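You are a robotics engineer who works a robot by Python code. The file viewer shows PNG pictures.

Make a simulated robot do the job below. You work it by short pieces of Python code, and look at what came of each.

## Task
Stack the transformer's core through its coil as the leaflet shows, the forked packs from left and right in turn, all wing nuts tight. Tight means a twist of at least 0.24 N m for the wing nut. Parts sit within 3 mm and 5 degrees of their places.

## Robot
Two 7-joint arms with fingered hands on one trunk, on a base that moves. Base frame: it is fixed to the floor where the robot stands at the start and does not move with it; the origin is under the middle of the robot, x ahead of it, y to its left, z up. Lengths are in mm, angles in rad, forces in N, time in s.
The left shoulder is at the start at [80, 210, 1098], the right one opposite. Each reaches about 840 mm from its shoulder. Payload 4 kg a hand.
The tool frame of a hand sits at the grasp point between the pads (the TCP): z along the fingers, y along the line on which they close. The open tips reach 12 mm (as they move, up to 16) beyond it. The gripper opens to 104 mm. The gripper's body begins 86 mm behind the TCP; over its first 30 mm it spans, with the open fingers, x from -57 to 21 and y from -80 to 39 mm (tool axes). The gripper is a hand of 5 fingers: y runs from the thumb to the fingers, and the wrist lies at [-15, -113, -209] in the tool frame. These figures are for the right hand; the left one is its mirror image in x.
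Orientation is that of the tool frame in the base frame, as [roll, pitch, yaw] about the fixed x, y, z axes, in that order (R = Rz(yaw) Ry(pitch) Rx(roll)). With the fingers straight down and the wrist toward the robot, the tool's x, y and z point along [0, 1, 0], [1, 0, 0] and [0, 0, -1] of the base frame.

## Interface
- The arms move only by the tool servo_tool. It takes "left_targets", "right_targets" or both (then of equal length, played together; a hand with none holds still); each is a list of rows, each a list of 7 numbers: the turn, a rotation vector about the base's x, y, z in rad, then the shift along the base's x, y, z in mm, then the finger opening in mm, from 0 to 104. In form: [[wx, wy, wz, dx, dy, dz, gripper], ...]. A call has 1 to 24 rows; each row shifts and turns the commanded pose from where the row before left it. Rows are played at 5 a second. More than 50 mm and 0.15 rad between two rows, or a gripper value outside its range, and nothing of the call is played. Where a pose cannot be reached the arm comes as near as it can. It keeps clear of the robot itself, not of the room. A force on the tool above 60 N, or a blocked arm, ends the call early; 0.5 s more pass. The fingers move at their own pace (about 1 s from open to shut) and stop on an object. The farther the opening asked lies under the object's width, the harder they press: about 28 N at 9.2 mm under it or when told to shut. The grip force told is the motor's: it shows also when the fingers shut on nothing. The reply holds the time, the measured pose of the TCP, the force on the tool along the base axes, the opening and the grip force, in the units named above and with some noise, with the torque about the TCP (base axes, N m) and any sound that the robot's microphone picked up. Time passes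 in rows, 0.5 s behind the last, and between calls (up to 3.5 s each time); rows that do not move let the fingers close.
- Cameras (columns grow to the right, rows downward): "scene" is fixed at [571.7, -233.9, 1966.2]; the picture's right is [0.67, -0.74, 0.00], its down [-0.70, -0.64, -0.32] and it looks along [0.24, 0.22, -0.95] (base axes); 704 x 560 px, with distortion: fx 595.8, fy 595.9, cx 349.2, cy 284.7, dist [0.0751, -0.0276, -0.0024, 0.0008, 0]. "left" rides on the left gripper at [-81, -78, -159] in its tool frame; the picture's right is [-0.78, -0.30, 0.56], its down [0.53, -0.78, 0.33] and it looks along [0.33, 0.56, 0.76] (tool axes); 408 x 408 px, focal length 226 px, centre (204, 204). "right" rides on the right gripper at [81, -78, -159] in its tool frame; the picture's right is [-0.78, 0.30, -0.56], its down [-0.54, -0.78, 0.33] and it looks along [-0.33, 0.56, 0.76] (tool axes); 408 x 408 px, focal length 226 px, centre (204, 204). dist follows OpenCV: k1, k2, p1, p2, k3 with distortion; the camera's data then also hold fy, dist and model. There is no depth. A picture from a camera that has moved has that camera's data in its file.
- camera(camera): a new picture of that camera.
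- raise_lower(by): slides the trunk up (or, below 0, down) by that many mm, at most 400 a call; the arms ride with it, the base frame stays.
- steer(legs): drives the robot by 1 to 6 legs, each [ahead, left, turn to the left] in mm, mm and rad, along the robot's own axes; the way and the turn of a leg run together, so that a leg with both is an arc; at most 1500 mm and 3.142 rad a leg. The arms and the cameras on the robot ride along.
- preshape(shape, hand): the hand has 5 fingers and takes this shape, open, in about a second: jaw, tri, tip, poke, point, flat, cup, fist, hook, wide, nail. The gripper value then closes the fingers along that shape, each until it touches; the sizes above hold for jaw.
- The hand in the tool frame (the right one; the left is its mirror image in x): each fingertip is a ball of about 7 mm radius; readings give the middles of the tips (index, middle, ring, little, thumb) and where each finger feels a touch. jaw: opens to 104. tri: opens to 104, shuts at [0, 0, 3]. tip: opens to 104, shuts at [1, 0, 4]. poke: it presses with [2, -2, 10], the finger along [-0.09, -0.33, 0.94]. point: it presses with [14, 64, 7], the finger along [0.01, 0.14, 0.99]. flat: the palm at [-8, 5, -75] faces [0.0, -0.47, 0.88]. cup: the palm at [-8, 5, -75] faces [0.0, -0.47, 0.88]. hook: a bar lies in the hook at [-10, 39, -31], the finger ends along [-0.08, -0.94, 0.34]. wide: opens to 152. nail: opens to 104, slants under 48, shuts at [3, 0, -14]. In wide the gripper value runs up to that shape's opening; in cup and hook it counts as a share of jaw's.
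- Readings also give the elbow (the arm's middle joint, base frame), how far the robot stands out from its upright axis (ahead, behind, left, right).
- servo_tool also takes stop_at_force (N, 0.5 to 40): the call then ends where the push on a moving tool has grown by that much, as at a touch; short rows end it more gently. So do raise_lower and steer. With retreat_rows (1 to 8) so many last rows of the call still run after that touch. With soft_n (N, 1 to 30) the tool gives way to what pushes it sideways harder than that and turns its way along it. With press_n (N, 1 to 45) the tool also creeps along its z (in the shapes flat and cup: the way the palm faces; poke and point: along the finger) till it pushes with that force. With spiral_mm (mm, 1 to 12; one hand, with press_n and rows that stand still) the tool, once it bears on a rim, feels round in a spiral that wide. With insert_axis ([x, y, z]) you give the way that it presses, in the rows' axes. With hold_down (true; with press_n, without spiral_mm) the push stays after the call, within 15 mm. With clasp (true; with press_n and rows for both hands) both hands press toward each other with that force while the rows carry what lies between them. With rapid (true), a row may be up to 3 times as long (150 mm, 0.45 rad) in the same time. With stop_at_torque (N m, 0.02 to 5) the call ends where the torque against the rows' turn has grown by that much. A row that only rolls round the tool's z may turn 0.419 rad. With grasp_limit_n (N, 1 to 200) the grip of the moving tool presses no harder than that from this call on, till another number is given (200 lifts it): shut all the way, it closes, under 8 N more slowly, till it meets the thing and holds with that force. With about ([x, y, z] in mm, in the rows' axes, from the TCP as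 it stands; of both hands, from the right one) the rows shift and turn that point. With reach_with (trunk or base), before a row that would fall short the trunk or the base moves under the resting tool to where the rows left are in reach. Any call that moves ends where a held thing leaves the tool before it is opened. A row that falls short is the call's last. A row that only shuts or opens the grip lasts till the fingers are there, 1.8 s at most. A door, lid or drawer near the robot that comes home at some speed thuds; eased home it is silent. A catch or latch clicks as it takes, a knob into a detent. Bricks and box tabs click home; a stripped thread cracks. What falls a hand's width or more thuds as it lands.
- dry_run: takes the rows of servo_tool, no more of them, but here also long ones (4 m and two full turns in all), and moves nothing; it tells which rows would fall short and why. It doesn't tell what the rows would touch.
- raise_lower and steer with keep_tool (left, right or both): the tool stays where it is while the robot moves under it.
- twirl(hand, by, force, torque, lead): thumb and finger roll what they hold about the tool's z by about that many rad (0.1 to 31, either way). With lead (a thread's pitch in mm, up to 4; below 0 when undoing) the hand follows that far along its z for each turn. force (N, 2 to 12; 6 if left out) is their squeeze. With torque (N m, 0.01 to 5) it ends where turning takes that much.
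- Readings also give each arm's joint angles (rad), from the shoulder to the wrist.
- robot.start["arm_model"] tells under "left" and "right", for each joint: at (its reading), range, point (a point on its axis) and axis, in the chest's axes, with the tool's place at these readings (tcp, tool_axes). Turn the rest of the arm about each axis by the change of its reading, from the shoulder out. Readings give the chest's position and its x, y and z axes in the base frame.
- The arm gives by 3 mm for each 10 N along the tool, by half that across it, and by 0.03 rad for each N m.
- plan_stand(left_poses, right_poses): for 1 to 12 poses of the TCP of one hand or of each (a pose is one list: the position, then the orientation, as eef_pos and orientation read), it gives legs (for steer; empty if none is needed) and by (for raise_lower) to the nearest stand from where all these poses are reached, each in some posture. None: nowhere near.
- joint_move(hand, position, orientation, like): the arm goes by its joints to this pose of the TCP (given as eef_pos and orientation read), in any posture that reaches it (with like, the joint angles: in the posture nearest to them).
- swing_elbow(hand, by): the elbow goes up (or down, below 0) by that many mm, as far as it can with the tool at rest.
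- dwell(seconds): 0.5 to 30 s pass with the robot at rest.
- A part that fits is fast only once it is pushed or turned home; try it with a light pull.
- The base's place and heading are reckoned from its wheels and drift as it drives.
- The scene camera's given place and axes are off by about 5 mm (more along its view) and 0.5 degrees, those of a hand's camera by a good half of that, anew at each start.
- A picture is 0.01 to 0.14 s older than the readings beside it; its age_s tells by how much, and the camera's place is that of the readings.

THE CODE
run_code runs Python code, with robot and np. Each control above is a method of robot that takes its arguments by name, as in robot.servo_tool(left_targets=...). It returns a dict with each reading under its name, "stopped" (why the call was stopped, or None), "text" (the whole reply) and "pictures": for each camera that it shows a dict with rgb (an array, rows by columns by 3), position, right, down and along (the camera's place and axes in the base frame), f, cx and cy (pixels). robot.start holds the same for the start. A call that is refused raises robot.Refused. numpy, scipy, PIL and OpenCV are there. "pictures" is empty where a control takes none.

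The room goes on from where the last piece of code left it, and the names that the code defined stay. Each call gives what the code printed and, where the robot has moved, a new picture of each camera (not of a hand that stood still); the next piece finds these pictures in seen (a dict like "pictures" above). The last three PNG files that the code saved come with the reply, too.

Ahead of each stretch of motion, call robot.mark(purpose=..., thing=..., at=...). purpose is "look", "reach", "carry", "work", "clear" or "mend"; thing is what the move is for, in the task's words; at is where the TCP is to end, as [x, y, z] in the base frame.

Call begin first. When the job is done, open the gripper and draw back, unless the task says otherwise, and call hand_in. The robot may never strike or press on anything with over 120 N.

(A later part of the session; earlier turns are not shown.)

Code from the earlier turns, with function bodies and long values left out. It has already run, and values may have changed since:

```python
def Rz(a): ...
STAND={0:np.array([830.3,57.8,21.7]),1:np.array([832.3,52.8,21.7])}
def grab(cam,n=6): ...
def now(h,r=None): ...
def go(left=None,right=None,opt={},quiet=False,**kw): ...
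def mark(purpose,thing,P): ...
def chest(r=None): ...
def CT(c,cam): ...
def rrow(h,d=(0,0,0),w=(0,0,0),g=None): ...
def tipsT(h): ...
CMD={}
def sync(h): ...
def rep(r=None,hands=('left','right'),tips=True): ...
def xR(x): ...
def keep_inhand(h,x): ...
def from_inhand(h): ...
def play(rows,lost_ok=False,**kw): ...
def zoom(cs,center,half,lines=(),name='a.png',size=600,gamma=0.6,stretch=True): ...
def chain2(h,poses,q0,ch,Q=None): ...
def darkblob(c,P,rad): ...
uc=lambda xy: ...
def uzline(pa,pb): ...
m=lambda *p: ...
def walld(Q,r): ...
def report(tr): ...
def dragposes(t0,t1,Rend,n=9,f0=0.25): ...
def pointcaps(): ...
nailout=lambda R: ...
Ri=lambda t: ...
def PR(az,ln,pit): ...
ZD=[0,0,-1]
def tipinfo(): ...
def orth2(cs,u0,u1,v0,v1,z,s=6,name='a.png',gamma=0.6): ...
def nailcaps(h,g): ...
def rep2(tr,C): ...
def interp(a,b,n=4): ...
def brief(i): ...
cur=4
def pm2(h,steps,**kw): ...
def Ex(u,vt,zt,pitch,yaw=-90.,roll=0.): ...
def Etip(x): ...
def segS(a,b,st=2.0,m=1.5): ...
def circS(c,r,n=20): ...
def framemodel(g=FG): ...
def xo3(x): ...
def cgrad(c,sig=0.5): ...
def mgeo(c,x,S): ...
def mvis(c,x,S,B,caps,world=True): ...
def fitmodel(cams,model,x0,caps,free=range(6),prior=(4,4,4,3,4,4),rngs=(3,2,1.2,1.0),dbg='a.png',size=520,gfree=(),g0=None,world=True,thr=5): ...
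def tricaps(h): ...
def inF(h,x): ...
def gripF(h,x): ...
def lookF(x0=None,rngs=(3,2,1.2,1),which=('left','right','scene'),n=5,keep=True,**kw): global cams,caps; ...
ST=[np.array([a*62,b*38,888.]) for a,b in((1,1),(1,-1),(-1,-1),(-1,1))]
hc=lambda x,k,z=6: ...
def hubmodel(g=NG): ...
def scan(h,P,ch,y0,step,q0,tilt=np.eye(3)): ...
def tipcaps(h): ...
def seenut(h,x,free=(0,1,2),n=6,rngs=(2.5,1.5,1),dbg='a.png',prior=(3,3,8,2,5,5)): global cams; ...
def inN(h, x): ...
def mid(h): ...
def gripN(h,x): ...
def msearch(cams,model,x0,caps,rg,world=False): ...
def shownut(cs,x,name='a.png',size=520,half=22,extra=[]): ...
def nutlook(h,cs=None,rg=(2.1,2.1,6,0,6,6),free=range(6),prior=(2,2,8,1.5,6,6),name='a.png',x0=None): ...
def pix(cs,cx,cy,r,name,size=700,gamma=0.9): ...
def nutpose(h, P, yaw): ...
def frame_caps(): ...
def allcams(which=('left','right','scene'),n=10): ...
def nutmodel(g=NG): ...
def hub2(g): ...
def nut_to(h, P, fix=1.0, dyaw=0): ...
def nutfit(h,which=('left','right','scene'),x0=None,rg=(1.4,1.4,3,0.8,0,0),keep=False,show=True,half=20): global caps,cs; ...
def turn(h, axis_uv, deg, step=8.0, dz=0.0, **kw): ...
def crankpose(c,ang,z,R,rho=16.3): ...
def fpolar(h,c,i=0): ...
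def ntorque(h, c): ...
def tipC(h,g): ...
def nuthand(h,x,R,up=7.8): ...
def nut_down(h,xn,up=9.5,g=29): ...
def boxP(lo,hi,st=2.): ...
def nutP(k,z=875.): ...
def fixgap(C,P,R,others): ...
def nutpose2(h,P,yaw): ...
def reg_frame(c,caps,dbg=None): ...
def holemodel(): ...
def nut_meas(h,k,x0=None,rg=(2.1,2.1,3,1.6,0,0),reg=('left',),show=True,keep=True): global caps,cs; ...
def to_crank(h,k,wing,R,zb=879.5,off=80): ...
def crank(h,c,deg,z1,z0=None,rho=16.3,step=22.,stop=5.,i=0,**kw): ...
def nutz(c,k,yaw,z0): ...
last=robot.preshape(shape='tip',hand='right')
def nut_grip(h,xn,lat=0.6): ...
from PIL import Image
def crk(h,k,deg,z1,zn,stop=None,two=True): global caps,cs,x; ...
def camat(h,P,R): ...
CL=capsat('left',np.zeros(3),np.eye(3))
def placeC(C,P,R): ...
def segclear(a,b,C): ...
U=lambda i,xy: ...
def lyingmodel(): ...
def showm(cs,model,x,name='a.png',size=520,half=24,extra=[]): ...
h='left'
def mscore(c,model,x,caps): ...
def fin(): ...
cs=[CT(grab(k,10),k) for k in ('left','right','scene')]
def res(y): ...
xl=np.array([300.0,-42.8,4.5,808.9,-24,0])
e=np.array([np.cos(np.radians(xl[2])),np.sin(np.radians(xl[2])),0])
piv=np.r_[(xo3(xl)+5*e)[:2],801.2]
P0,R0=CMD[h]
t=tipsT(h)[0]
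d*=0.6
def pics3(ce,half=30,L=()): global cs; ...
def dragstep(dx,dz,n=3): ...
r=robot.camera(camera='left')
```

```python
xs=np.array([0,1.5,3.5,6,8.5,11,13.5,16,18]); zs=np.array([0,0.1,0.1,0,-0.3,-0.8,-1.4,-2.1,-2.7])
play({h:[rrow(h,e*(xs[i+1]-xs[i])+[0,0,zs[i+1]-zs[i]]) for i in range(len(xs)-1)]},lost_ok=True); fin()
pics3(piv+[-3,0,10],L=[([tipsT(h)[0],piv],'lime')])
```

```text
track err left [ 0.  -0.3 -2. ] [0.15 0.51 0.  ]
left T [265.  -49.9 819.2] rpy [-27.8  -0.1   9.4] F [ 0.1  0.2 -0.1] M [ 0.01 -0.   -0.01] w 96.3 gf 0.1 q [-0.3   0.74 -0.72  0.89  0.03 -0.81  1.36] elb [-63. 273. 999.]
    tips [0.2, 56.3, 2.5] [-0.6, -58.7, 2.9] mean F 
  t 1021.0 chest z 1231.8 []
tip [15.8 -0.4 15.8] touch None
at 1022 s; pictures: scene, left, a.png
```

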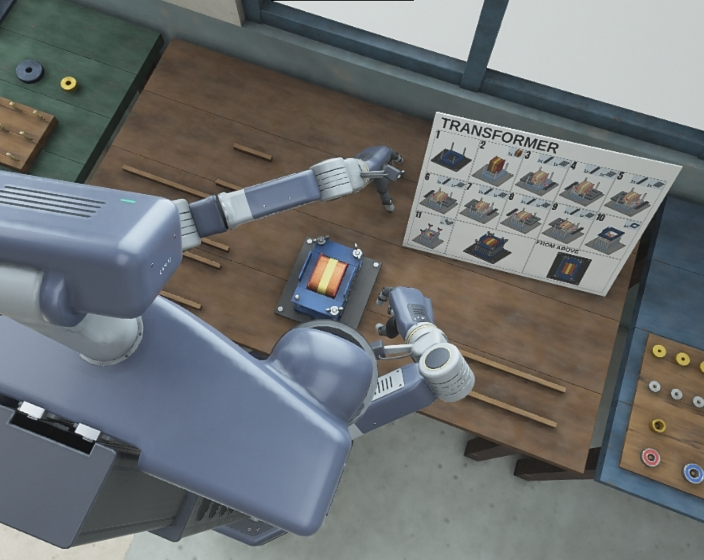

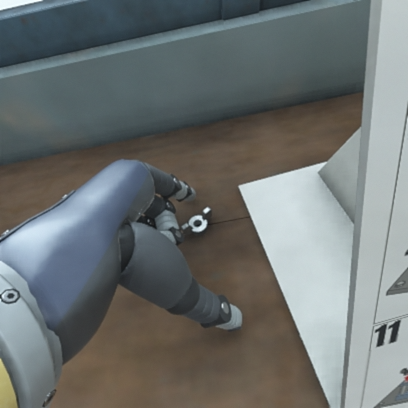

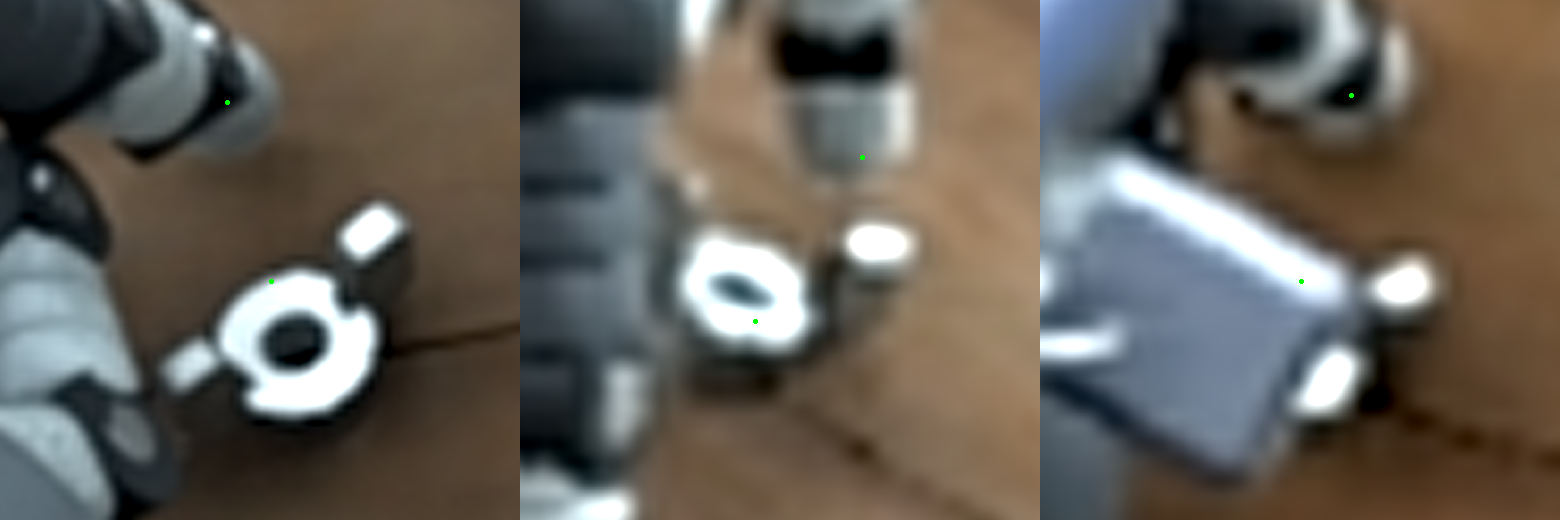

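```python
c=CT(grab(h,10),h); caps=tipcaps(h); y=msearch([c],nutmodel,np.array([292,-45,-62,801.2,0,0]),caps,(4.2,4.2,15,0,0,0))
xn=fitmodel([c],nutmodel,y,caps,free=(0,1,2),rngs=(1.5,1.2,1),world=False,dbg=None,thr=3)
sync(h); P0,R0=CMD[h]; Pn,_=nuthand(h,xn,R0,up=13.5); print(Pn,P0)
mark('reach','wing nut (the last one)',Pn-[0,0,6])
go(left=[(P0*0.6+Pn*0.4+[0,0,1],R0,88),(Pn,R0,40),(Pn,R0,31)],vmax=6,rnd=3,quiet=True)
play({h:[rrow(h,g=29)]},quiet=True)
c=CT(grab(h,10),h); y=msearch([c],nutmodel,xn,tipcaps(h),(2.8,2.8,3,0,0,0))
xn=fitmodel([c],nutmodel,y,tipcaps(h),free=(0,1,2),rngs=(1.2,1),world=False,dbg=None,thr=3); shownut([c],xn,half=26); print(inN(h,xn)); rep(hands=[h]); print(CMD[h][0])
```

```text
fit [290.16 -45.21 -58.71 801.2    0.     0.  ] n [88] rms 0.45 sd [0.3 0.2 1.4] {}
[290.42999859 -43.20423077 817.52225306] [265.03385407 -49.86742902 819.2       ]
fit [289.69 -44.76 -59.58 801.2    0.     0.  ] n [61] rms 0.47 sd [0.2 0.2 1.4] {}
[[ 22.5   0.8  13.7]
 [-21.4   0.8  13.7]]
left T [290.8 -41.7 817.7] rpy [-28.   -0.1   9.4] F [ 0.4 -0.7 -0.7] M [-0.03 -0.03  0.01] w 28.2 gf 0.0 q [-0.3   0.8  -0.7   0.78  0.08 -0.75  1.3 ] elb [ -52.  266. 1008.]
    tips [-0.8, 20.9, 3.6] [-0.1, -23.0, 3.2] mean F [-0.12 -0.16 -0.23]
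  t 1027.0 chest z 1231.8 []
[290.74488318 -42.11957774 817.68056326]
at 1027 s; pictures: scene, left, a.png
```

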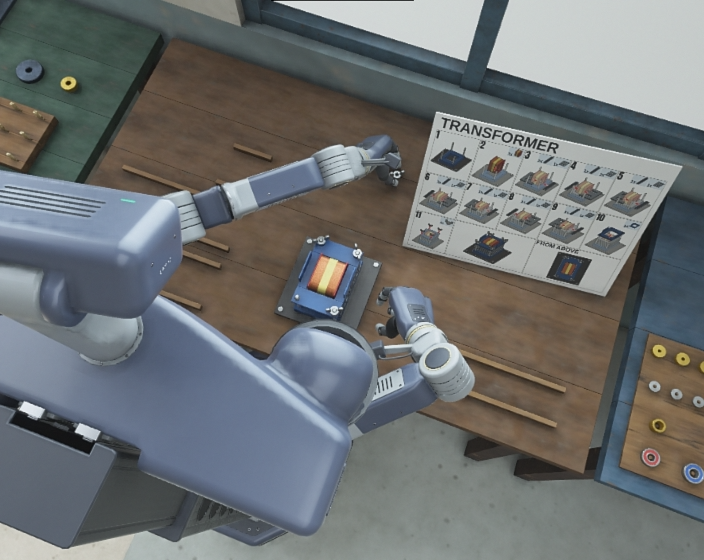

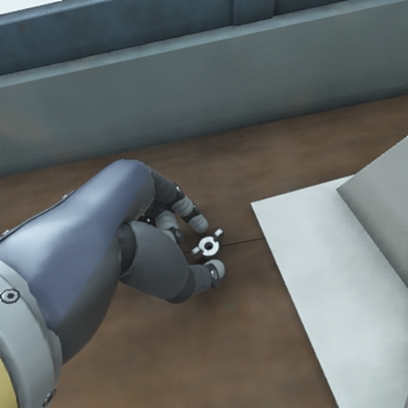

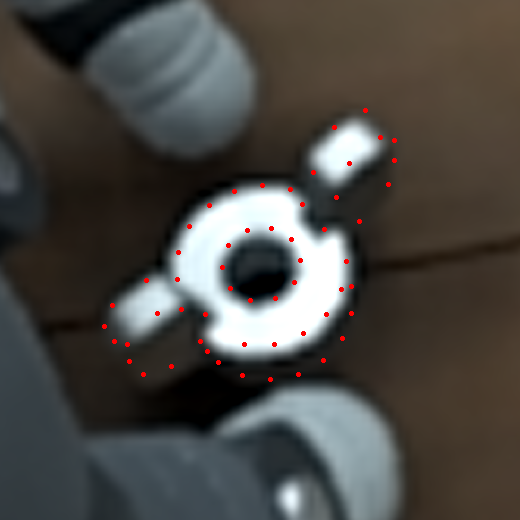

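```python
play({h:[rrow(h,(-0.2,-0.2,-1.6),g=27),rrow(h,(-0.2,-0.1,-1.4),g=26)]+[rrow(h,(0,0,-0.7),g=26)]*7},stop_at_force=2.5); print(inN(h,xn))
c=CT(grab(h,8),h); xn=fitmodel([c],nutmodel,xn,tipcaps(h),free=(0,1,2),rngs=(1.2,1),world=False,dbg=None,thr=3); shownut([c],xn,half=26); print(inN(h,xn))
```

```text
left T [289.8 -41.8 812.7] rpy [-28.   -0.1   9.4] F [-0.3  0.  -0.2] M [0.04 0.   0.03] w 26.4 gf 0.0 q [-0.31  0.8  -0.7   0.77  0.08 -0.74  1.31] elb [ -52.  264. 1010.]
    tips [-1.5, 19.3, 4.2] [0.9, -19.9, 2.8] mean F 
  t 1028.9 chest z 1231.8 ["stopped in row 7 (left hand): the force on the tool changed by as much as was asked; the commanded pose now lies on the row's line, as far along as the tool got"]
[[ 19.9   1.    8.5]
 [-19.4   1.    8.6]]
fit [291.24 -44.8  -57.51 801.2    0.     0.  ] n [60] rms 0.32 sd [0.2 0.2 1.5] {}
[[ 18.4   1.2   8.5]
 [-20.9   1.2   8.6]]
at 1029 s; pictures: scene, left, a.png
```

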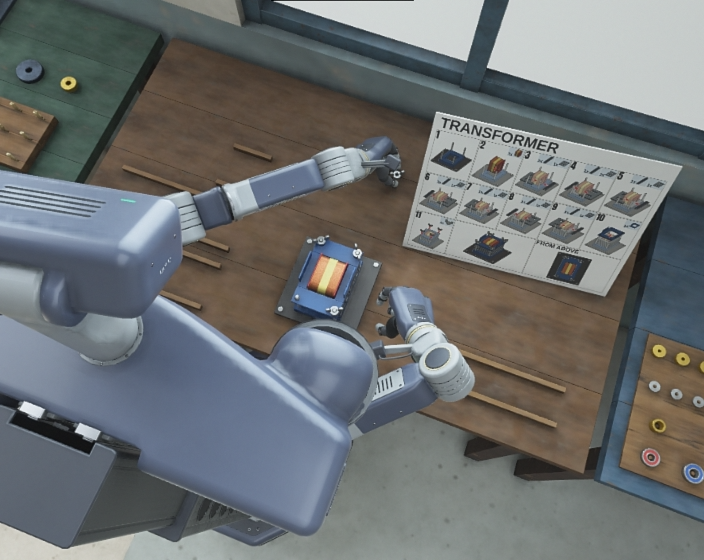

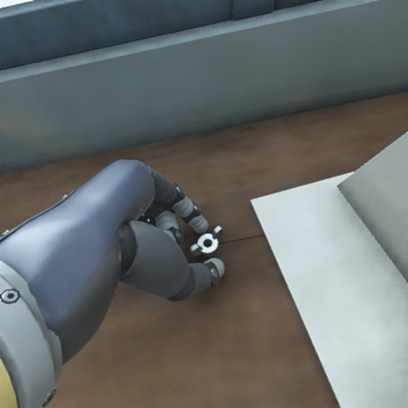

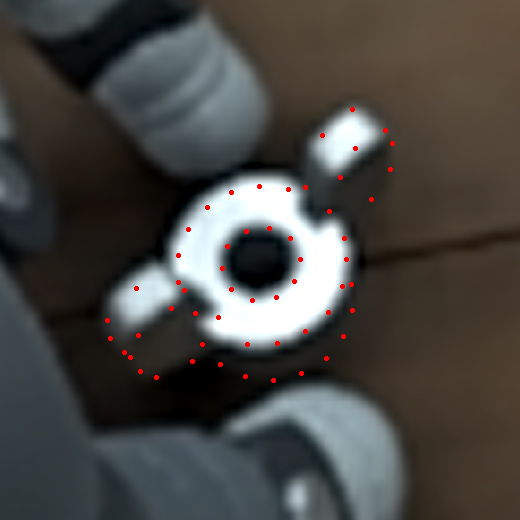

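```python
play({h:[rrow(h,(0.7,-0.2,-0.4),g=26),rrow(h,(0.7,-0.2,-0.3),g=26),rrow(h,g=26),rrow(h,g=0)]},press_n=2.0,insert_axis=ZD,grasp_limit_n=8)
c=CT(grab(h,10),h); y=msearch([c],nutmodel,xn,tipcaps(h),(2.8,2.8,9,0,0,0))
xn=fitmodel([c],nutmodel,y,tipcaps(h),free=(0,1,2),rngs=(1.2,1),world=False,dbg=None,thr=3); shownut([c],xn); gripN(h,xn); keep_inhand(h,xn)
```

```text
left T [290.1 -43.8 813.1] rpy [-28.   -0.2   9.3] F [ 0.3 -0.8  1.5] M [0.01 0.04 0.01] w 11.1 gf 3.5 q [-0.31  0.8  -0.7   0.75  0.08 -0.73  1.31] elb [ -50.  265. 1010.]
    tips [-1.2, 13.4, 4.5] [-1.3, -14.8, 3.0] mean F [-0.72  0.2   1.92]
  t 1031.0 chest z 1231.9 ['left_touch: [[0.3, 8.3, 4.5], -, -, -, [1.8, -11.1, 6.0]]']
fit [290.81 -45.03 -60.   801.2    0.     0.  ] n [57] rms 0.47 sd [0.2 0.2 1.2] {}
tips [[13.0, -1.6, 8.5], [-15.3, -1.6, 9.8]] touch [[7.8, -0.4, 7.8], None, None, None, [-11.6, -0.2, 5.7]]
at 1031 s; pictures: scene, left, a.png
```

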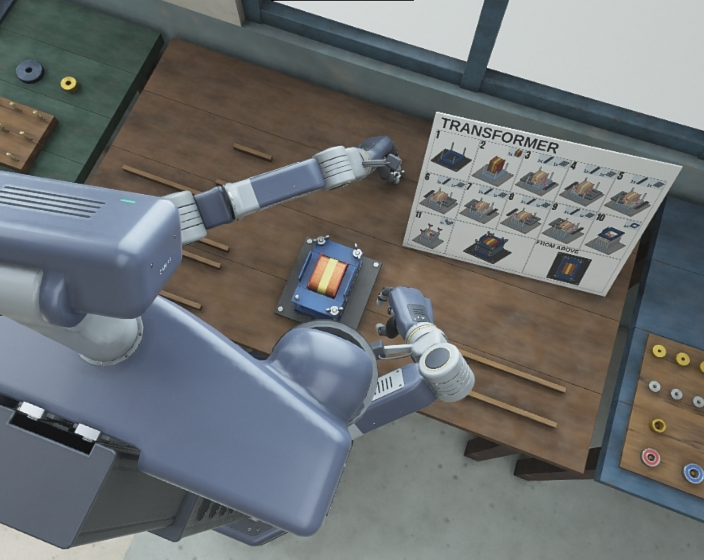

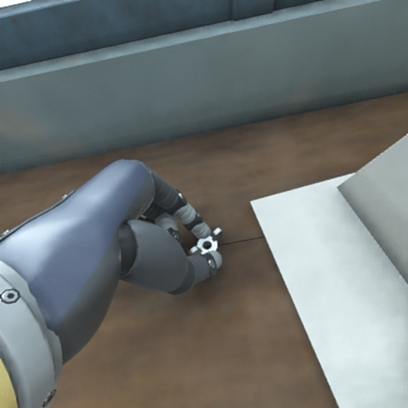

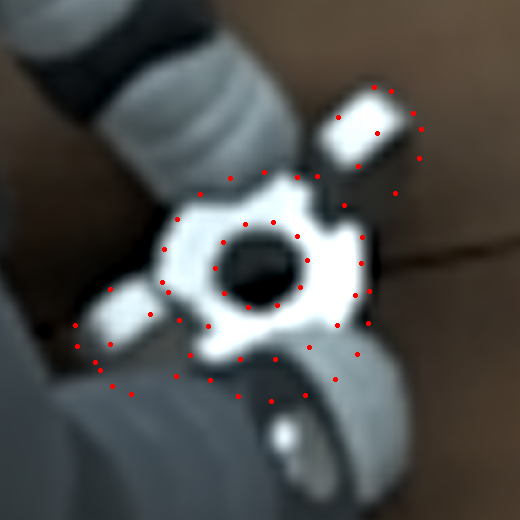

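```python
mark('carry','wing nut (the last one)',np.r_[ST[3][:2],890])
play({h:[rrow(h,(0,0,1.5)),rrow(h,(0,0,2.5))]},grasp_limit_n=6)
x=nutlook(h); keep_inhand(h,x)
```

```text
track err left [-0.9 -0.1 -0.9] [-0.   -0.    0.06]
left T [289.2 -43.9 816.2] rpy [-28.   -0.2   9.4] F [ 0.6 -0.2 -0.6] M [ 0.01 -0.04 -0.01] w 10.4 gf 3.1 q [-0.31  0.8  -0.7   0.78  0.08 -0.74  1.3 ] elb [ -49.  265. 1006.]
    tips [-1.2, 13.4, 4.5] [-0.5, -14.2, 3.8] mean F 
  t 1031.8 chest z 1231.8 ['left_touch: [[-0.5, 7.9, 4.2], -, -, -, [-0.1, -8.5, 3.9]]']
fit [291.38 -43.52 -64.4  804.35   2.11  -3.16] n [68] rms 0.46 sd [0.7 0.4 1.8 1.2 2.4 2. ] {}
  was [289.9 -45.1 -59.9 804.3   0.    0. ]
tips [[11.3, -2.8, 8.5], [-16.3, -2.8, 8.7]] touch [[5.8, -2.3, 8.4], None, None, None, [-10.6, -2.3, 8.4]]
at 1032 s; pictures: scene, left, a.png
```

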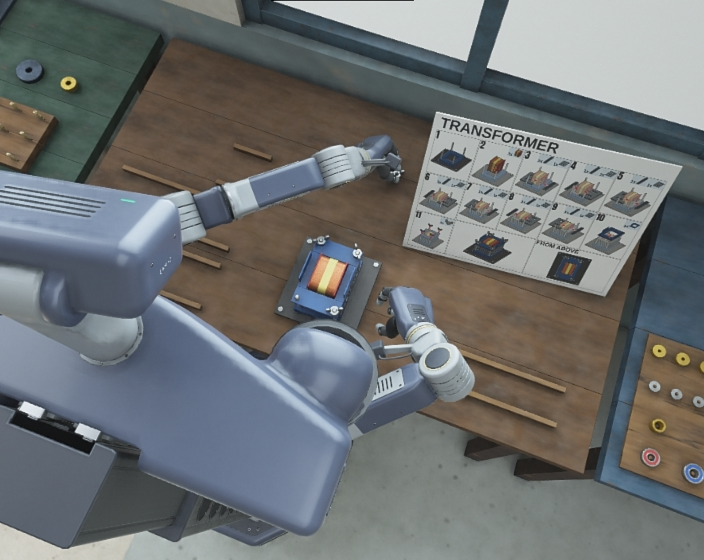

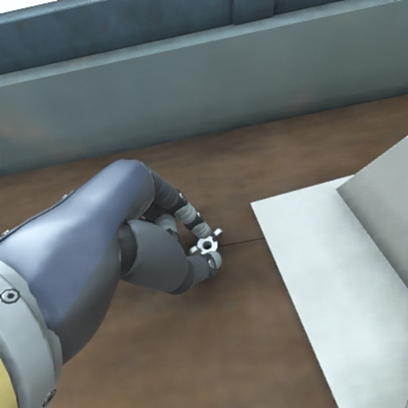

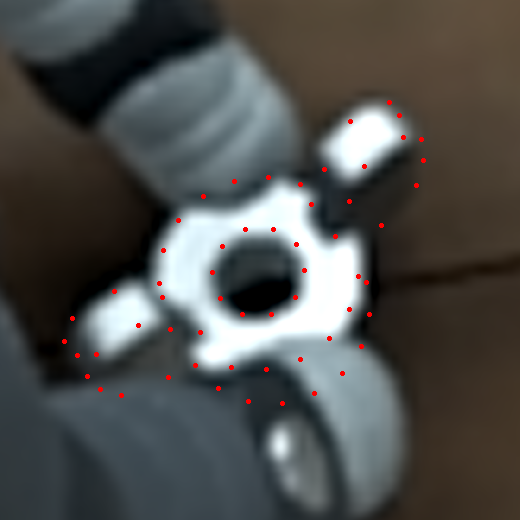

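```python
x=nutlook(h); keep_inhand(h,x)
x0=from_inhand(h); m_=mid(h); x0=np.array([m_[0]-0.1,m_[1]+1.0,x0[2],m_[2]-8.3,0,0]); keep_inhand(h,x0)
C=tipC('left',13)
for yaw in (-10,-25,-40,-55,-70,-85,-100,-120):
    P,R=nutpose2(h,np.r_[ST[3][:2],879.5],yaw); print(yaw,P.round(1),round(fixgap(C,P,R,[0,1,2]),1),round(fixgap(CL[10:],P,R,[0,1,2]),1))
ps=[now(h),(now(h)[0]+[-8,3,35],now(h)[1]),nutpose2(h,[170,50,915],-5),nutpose2(h,[20,80,935],-25),nutpose2(h,np.r_[ST[3][:2],915],-35),nutpose2(h,np.r_[ST[3][:2],880],-35),nutpose2(h,np.r_[ST[3][:2],880],-95)]
chain2(h,ps,last['left_joint angles'],chest())
```

```text
fit [291.43 -43.67 -64.3  804.34   2.07  -4.17] n [66] rms 0.46 sd [0.7 0.4 1.6 1.2 2.1 2.1] {}
  was [291.4 -43.5 -64.4 804.4   2.1  -3.2]
tips [[11.3, -2.7, 8.5], [-16.3, -2.7, 8.7]] touch [[5.8, -2.1, 8.4], None, None, None, [-10.6, -2.2, 8.4]]
-10 [-61.4  39.6 891.1] 2.4 -0.5
-25 [-61.   39.4 891.1] 2.6 -3.8
-40 [-60.7  39.1 891.1] 3.0 -2.9
-55 [-60.4  38.7 891.1] 4.6 0.9
-70 [-60.3  38.3 891.1] 8.2 6.3
-85 [-60.3  37.8 891.1] 12.6 12.6
-100 [-60.4  37.4 891.1] 12.6 12.2
-120 [-60.7  36.9 891.1] 6.7 12.6
[289. -44. 816.] [-0.29  0.78 -0.7   0.83  0.07 -0.76  1.3 ] err 0 mg 0.79 elb [ -48.  265. 1005.] wr [158.  47. 994.] leaf (169, 36)
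[281. -41. 851.] [-0.25  0.77 -0.7   0.98  0.08 -0.89  1.27] err 0 mg 0.94 elb [ -49.  274. 1003.] wr [ 150.   50. 1029.] leaf (183, 53)
[170.  52. 927.] [ 0.18  0.45 -0.76  1.72  0.31 -1.24  0.77] err 0 mg 0.77 elb [-130.  344.  954.] wr [  66.  173. 1104.] leaf (346, 145)
[ 21.  81. 947.] [ 0.42  0.06 -0.8   2.17  0.46 -1.5   0.26] err 0 mg 0.4 elb [-245.  325.  930.] wr [ -35.  231. 1124.] leaf (455, 225)
[-61.  39. 927.] [ 0.33 -0.21 -0.87  2.23  0.32 -1.45  0.1 ] err 0 mg 0.33 elb [-320.  300.  940.] wr [ -90.  196. 1104.] leaf (460, 243)
[-61.  39. 892.] [ 0.32 -0.32 -0.79  2.16  0.32 -1.34 -0.05] err 0 mg 0.41 elb [-351.  289.  951.] wr [ -90.  196. 1069.] leaf (448, 229)
[-60.  38. 892.] [ 0.16  0.44 -0.87  1.63  1.15 -1.7  -0.52] err 0 mg 0.3 elb [-131.  343.  954.] wr [  61.  142. 1069.] leaf (315, 194)
at 1032 s; pictures: a.png
```

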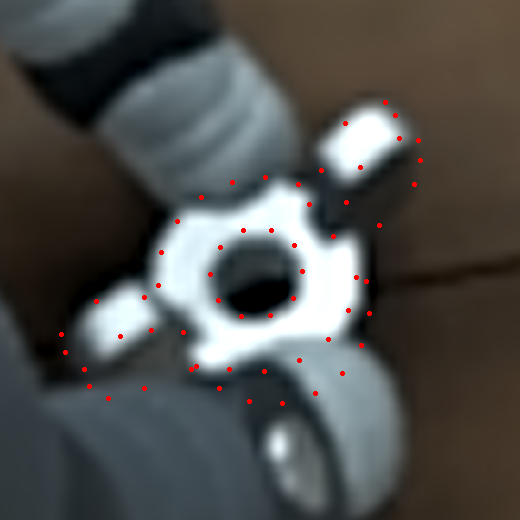

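```python
S3=ST[3][:2]; P0,R0=CMD[h]
w=[(P0+[-6,2,32],R0),nutpose2(h,[170,50,912],-8),nutpose2(h,[15,75,930],-42),nutpose2(h,np.r_[S3+[4,4],922],-60),nutpose2(h,np.r_[S3,903],-62)]
mark('carry','wing nut (the last one)',nutpose2(h,np.r_[S3,879.5],-62)[0])
go(left=[a+(0,) for a in w],vmax=30,wmax=0.11,rnd=25)
x=nut_meas(h,3,reg=('left','right'),keep=False); gripN(h,x)
```

```text
track err left [ 0.8  1.4 -0.9] [ 0.08  0.17 -0.06]
left T [-59.6  40.  913.7] rpy [-28.1  -0.1 -62.1] F [-0.6 -0.1  0.2] M [-0.   -0.01 -0.01] w 14.5 gf 2.8 q [ 0.34  0.15 -0.89  1.97  0.79 -1.58 -0.14] elb [-224.  342.  931.]
    tips [-1.2, 13.4, 4.5] [-1.0, -15.3, 2.7] mean F 
  t 1035.8 chest z 1230.6 ['left_touch: [[-0.8, 7.6, 3.6], -, -, -, [-1.4, -8.1, 2.6]]']
 loc left [-0.37 -0.01 -0.02 -0.    0.07 -0.01] [] 1 cost 0.3
 loc right [-0.08  0.45 -0.1   0.07  0.02 -0.15] [38] 2 cost 5.5
fit [  0.62  -0.58   0.06 867.94   0.24  -2.77] n [82] rms 0.57 sd [0.2 0.7 0.3 1.6 0.4 1.5] {}
fit [ -0.47   0.35  -0.04 869.34   0.39  -0.26] n [261] rms 0.26 sd [0.3 0.3 0.1 0.4 0.2 0.2] {}
fit [ -59.01   39.84 -133.04  903.15   -0.06   -0.27] n [26, 48, 73] rms 0.3 sd [0.4 0.5 0.8 0.3 1.4 1.6] {}
  was [ -61.24   39.46 -135.77  902.14   -0.18   -0.07]
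tips [[13.2, -3.1, 7.2], [-15.5, -3.1, 8.6]] touch [[7.3, -2.6, 7.8], None, None, None, [-8.3, -3.2, 8.9]]
at 1036 s; pictures: scene, left, a.png
```

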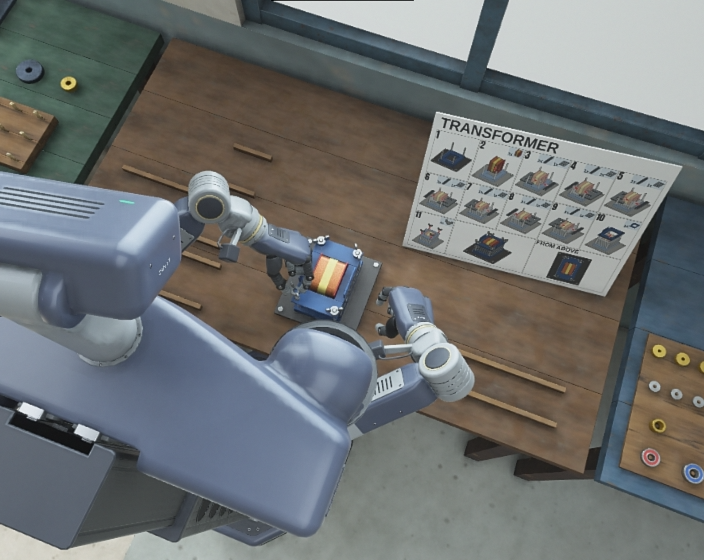

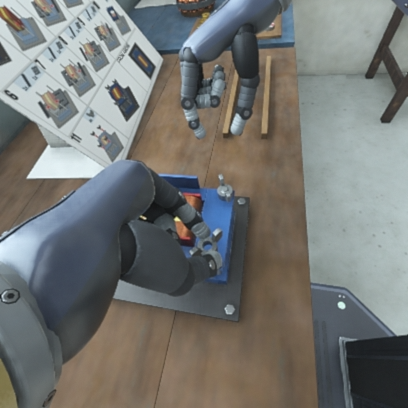

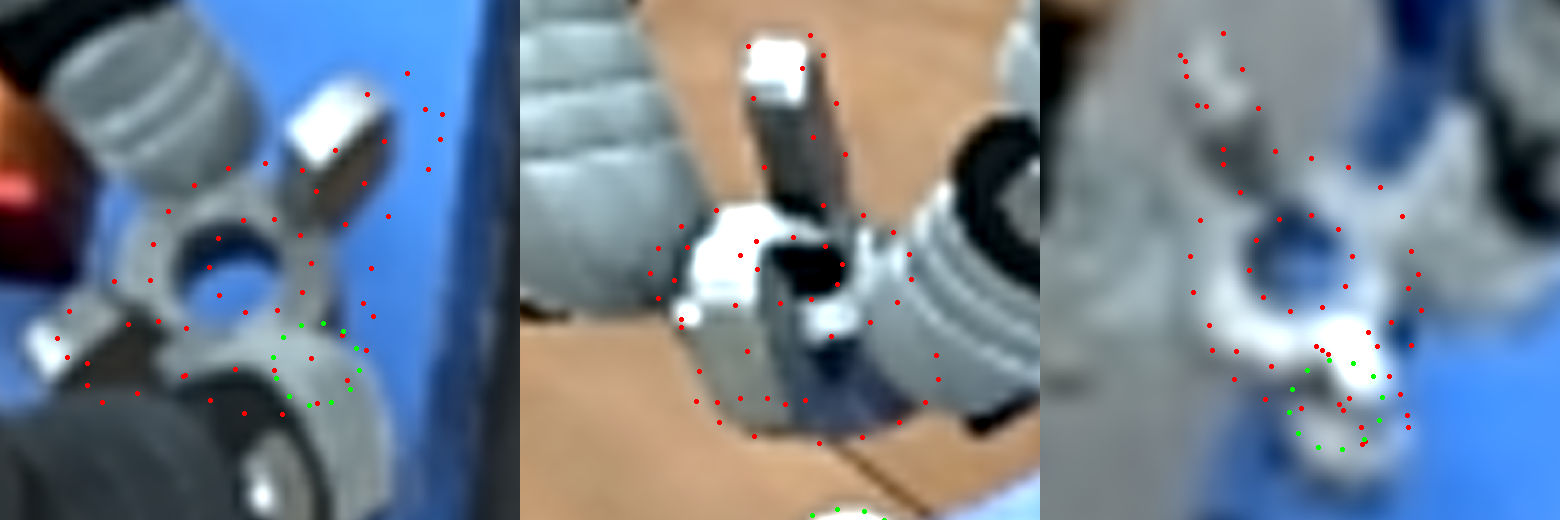

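```python
x=nut_meas(h,3,x0=x,reg=('right',),keep=True,show=False)
d=np.r_[S3,892.0]-xo3(x); print(d); sync(h)
play({h:[rrow(h,d*[0.45,0.45,0.25]),rrow(h,d*[0.45,0.45,0.3]),rrow(h,d*[0.1,0.1,0.3]),rrow(h,d*[0,0,0.15])]},stop_at_force=3)
x=nut_meas(h,3,reg=('right',)); gripN(h,x)
```

```text
loc left [-0.37 -0.01 -0.02 -0.    0.07 -0.01] [] 1 cost 0.3
 loc right [-0.08  0.45 -0.1   0.07  0.02 -0.16] [38] 2 cost 5.6
fit [ -0.47   0.36  -0.05 869.34   0.4   -0.26] n [260] rms 0.25 sd [0.3 0.3 0.1 0.4 0.2 0.2] {}
fit [ -58.39   40.17 -130.75  901.68    0.97   -1.97] n [59, 52, 73] rms 0.29 sd [0.2 0.3 0.5 0.3 1.  1.2] {}
  was [ -59.01   39.84 -133.04  903.15   -0.06   -0.27]
[-3.61460109 -2.17339524 -9.67505943]
  track err left [ 0.5 -0.9  1.8] [-0.12  0.    0.05]
left T [-62.7  36.9 905.8] rpy [-28.1  -0.2 -62. ] F [-1.  -0.4  0.7] M [-0.01  0.04 -0.02] w 14.5 gf 3.0 q [ 0.35  0.12 -0.9   1.96  0.77 -1.56 -0.16] elb [-231.  337.  931.]
    tips [-1.2, 13.4, 4.5] [-1.0, -15.3, 2.7] mean F 
  t 1037.0 chest z 1230.6 ['left_touch: [[-2.0, 7.5, 4.4], -, -, -, [-1.8, -7.8, 2.7]]']
 loc left [-0.11 -0.33 -0.56  0.03  0.03 -0.07] [] 2 cost 4.8
 loc right [-0.12  0.46 -0.14  0.07  0.03 -0.17] [38] 2 cost 5.2
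fit [ -0.47   0.41  -0.04 869.23   0.43  -0.2 ] n [243] rms 0.23 sd [0.3 0.3 0.1 0.5 0.2 0.2] {}
fit [ -61.63   38.07 -129.97  891.87    1.81   -1.41] n [59, 46, 62] rms 0.29 sd [0.3 0.3 0.5 0.2 1.1 1.1] {}
  was [ -61.51   37.07 -130.7   893.77    1.05   -2.06]
tips [[14.1, -4.2, 10.6], [-14.6, -4.2, 12.0]] touch [[8.3, -5.0, 11.0], None, None, None, [-7.1, -4.6, 12.4]]
at 1037 s; pictures: scene, left, a.png
```

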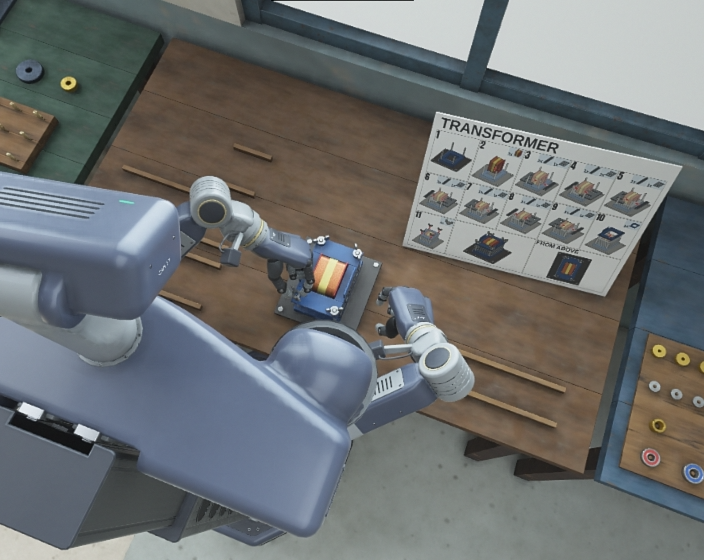

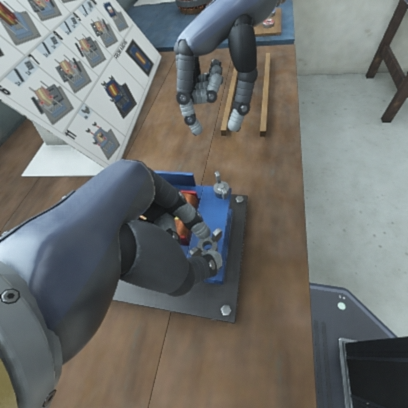

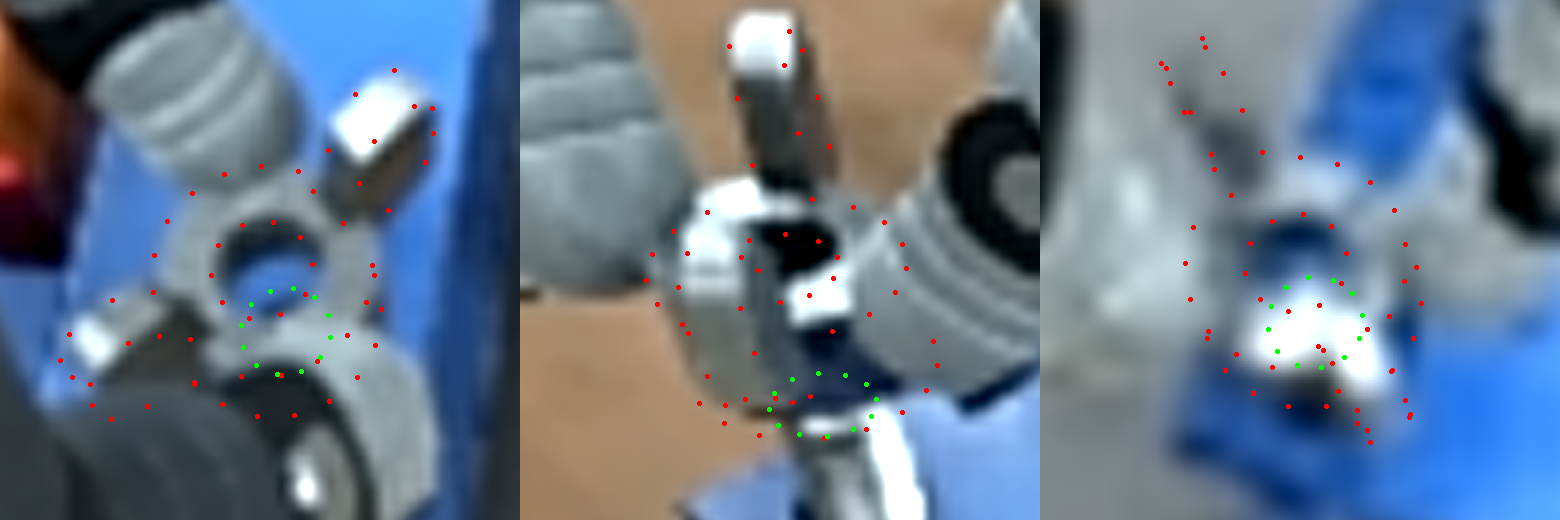

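```python
cs,caps=allcams()
x0=x.copy(); x0[3]=894.3; x0[4:]=0
y=fitmodel(cs,nutmodel,msearch(cs,nutmodel,x0,caps,(2.1,2.1,3,1.6,0,0)),caps,rngs=(1,0.8),world=False,dbg=None,thr=4,prior=(1.5,1.5,5,0.8,3,3))
stud=np.vstack([circS(np.r_[S3,z],3.7,16)[:,:3] for z in (888,876)])
S,B=nutmodel(); ims=[]; ce=np.r_[S3,896]
for c in cs[1:]:
    v=mvis(c,y,S,B,[],False); zoom([c],ce,24,lines=[((S[v,:3]@xR(y).T+xo3(y))[::2],'red'),(stud,'lime')],name='a.png',size=780,gamma=0.9); ims.append(np.array(Image.open('a.png')))
Image.fromarray(np.hstack(ims)).save('a.png'); shownut(cs[:1],y,name='b.png',size=700,half=20,extra=[(stud[:16],'lime')])
```

```text
loc left [-0.11 -0.33 -0.56  0.03  0.03 -0.07] [] 2 cost 4.9
 loc right [-0.12  0.46 -0.14  0.07  0.03 -0.17] [38] 2 cost 5.2
fit [ -61.79   38.57 -129.41  892.9     1.78    1.34] n [59, 59, 61] rms 0.28 sd [0.3 0.3 0.6 0.3 1.2 1.4] {}
at 1037 s; pictures: a.png, b.png
```

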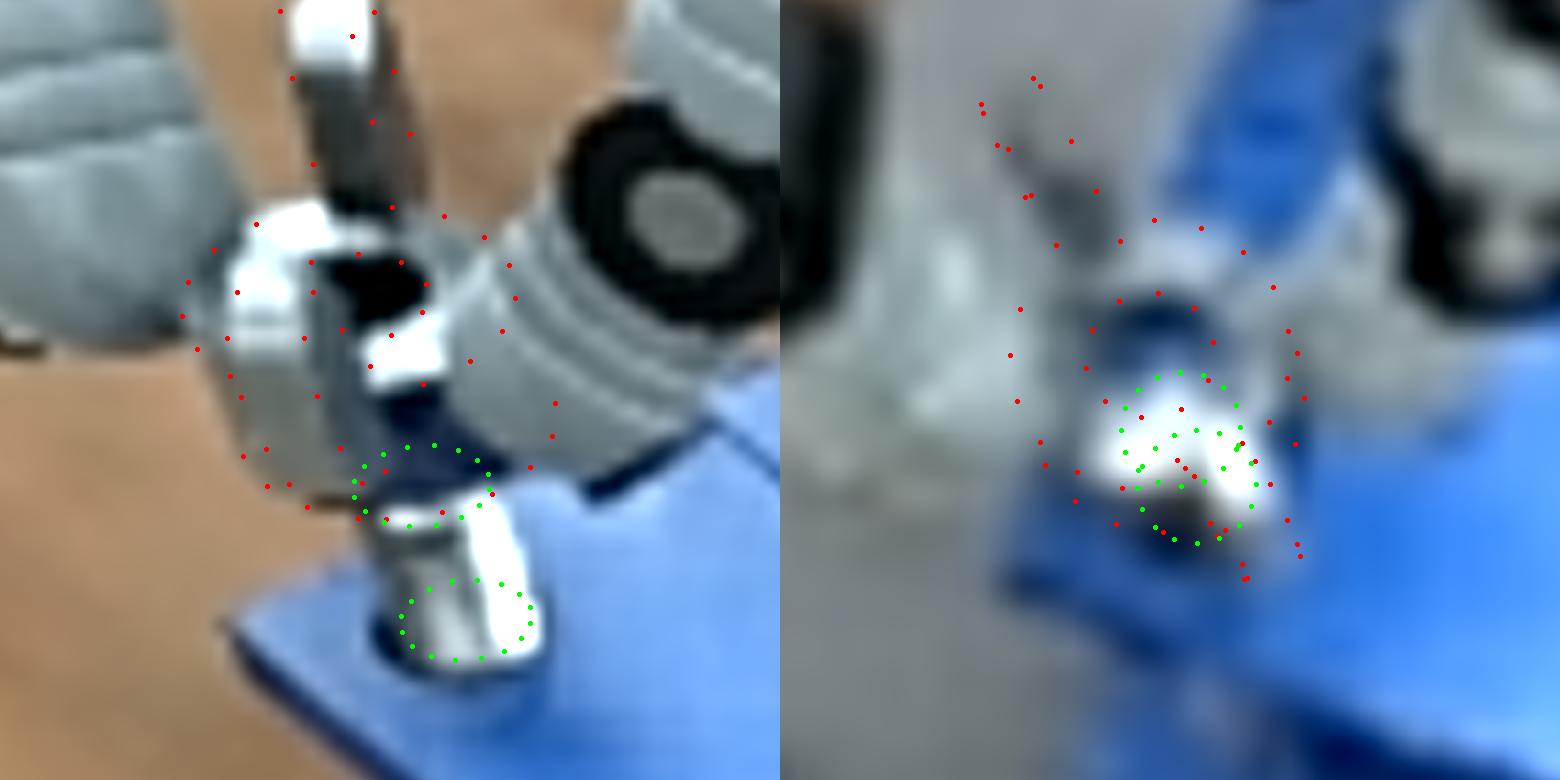

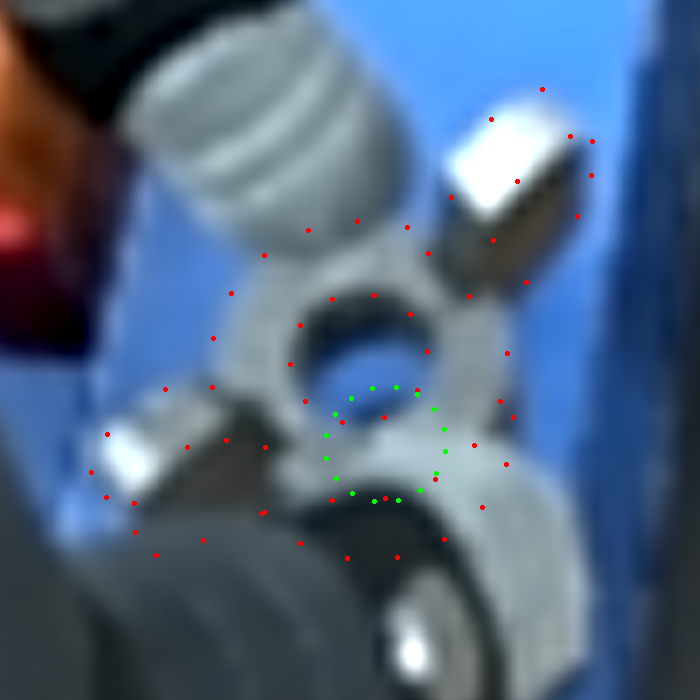

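```python
y[3]=893.7; keep_inhand(h,y)
play({h:[rrow(h,(-0.1,-0.25,-1.5))]*2+[rrow(h,(0,0,-1.0))]*12},stop_at_force=2.0)
print(from_inhand(h).round(1)); x=nut_meas(h,3,reg=(),keep=False); gripN(h,x)
```

```text
left T [-62.9  36.  891.5] rpy [-28.1  -0.2 -62. ] F [0.5 0.1 1.4] M [0.01 0.01 0.  ] w 15.1 gf 3.4 q [ 0.35  0.07 -0.89  1.93  0.74 -1.54 -0.22] elb [-247.  332.  928.]
    tips [-1.2, 13.4, 4.5] [-1.4, -13.7, 3.8] mean F 
  t 1040.7 chest z 1230.6 ['left_touch: [[-1.8, 8.1, 2.6], -, -, -, [-1.2, -6.9, 3.2]]', "stopped in row 14 (left hand): the force on the tool changed by as much as was asked; the commanded pose now lies on the row's line, as far along as the tool got"]
[ -62.    37.7 -129.4  879.4    1.8    1.3]
 loc left [-0.36 -0.19 -0.6   0.06  0.07 -0.1 ] [] 2 cost 4.9
 loc right [-0.12  0.5  -0.13  0.08  0.03 -0.17] [38] 2 cost 5.2
fit [ -61.98   37.43 -130.78  877.05    2.35    2.02] n [52, 42, 57] rms 0.33 sd [0.3 0.3 0.5 0.3 1.  1.2] {}
  was [ -62.02   37.69 -129.41  879.4     1.78    1.34]
tips [[14.3, -4.6, 11.1], [-12.8, -4.6, 11.7]] touch [[9.0, -4.3, 13.0], None, None, None, [-6.0, -4.1, 12.2]]
at 1041 s; pictures: scene, left, a.png
```

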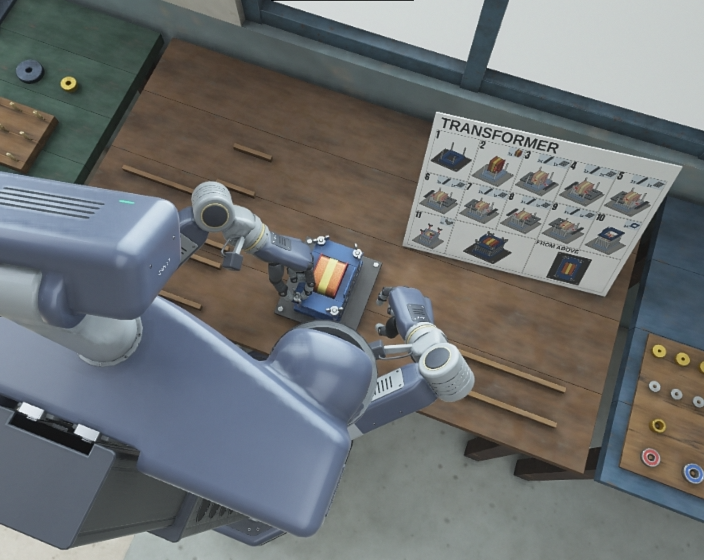

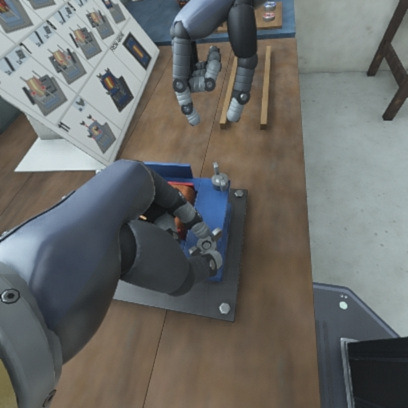

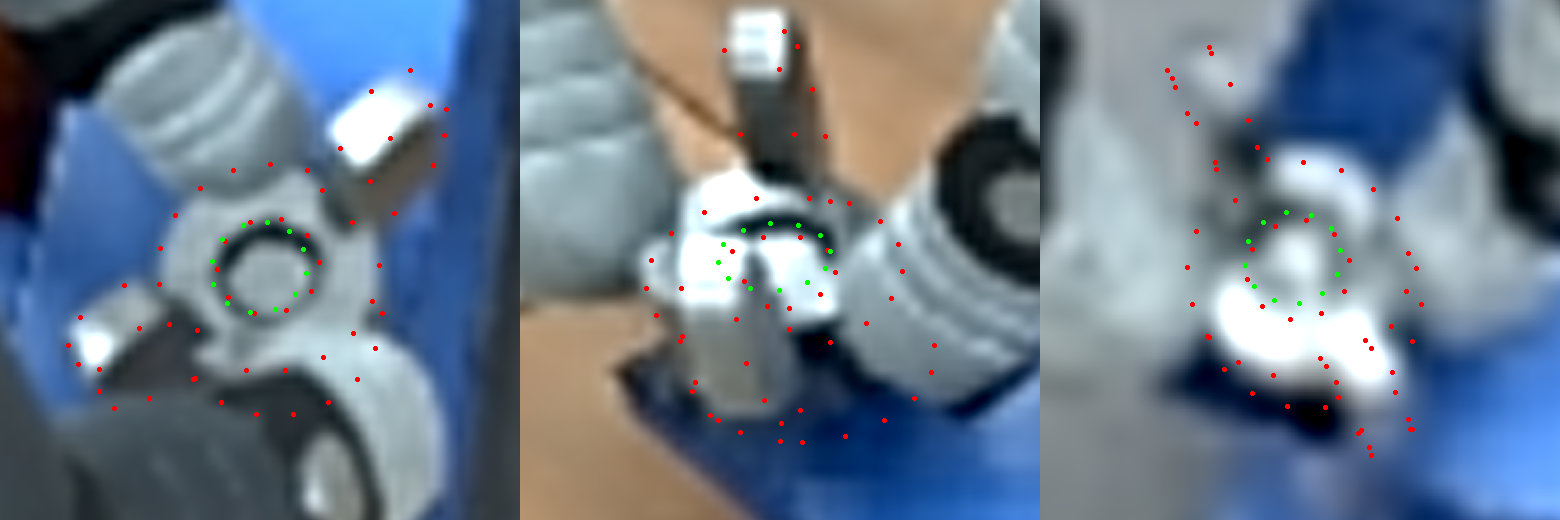

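```python
mark('work','wing nut (start it on the thread)',now(h)[0])
play({h:[rrow(h)]*2},press_n=2.0,insert_axis=ZD,grasp_limit_n=10,quiet=True)
turn(h,S3,-42,press_n=2.2,insert_axis=ZD,stop_at_torque=0.2); print(ntorque(h,S3))
cs,caps=allcams(); y=msearch(cs[1:],nutmodel,np.r_[S3,-170,879.3,0,0],caps,(0,0,21,1.6,0,0)); x=fitmodel(cs[1:],nutmodel,y,caps,free=(2,3),rngs=(1,0.8),world=False,dbg=None,thr=4); shownut(cs,x)
```

```text
left T [-63.5  35.7 891.3] rpy [ -28.1   -0.  -103.9] F [ 2.4 -2.2  0.9] M [-0.04 -0.02  0.03] w 13.1 gf 9.8 q [ 0.09  0.55 -0.91  1.52  1.24 -1.71 -0.6 ] elb [-106.  343.  964.]
    tips [-1.1, 13.7, 3.4] [-0.9, -13.0, 1.3] mean F 
  t 1043.2 chest z 1230.9 ['left_touch: [[-0.9, 8.7, 3.3], -, -, -, [-0.6, -7.3, 1.9]]']
[0.039]
 loc left [-0.1   0.92 -0.28  0.16  0.03  0.02] [4] 2 cost 1.9
 loc right [-0.11  0.55 -0.09  0.09  0.03 -0.16] [38] 2 cost 5.2
fit [ -62.     38.   -167.67  879.34    0.      0.  ] n [21, 59] rms 0.4 sd [1.  0.5] {}
at 1043 s; pictures: scene, left, a.png
```

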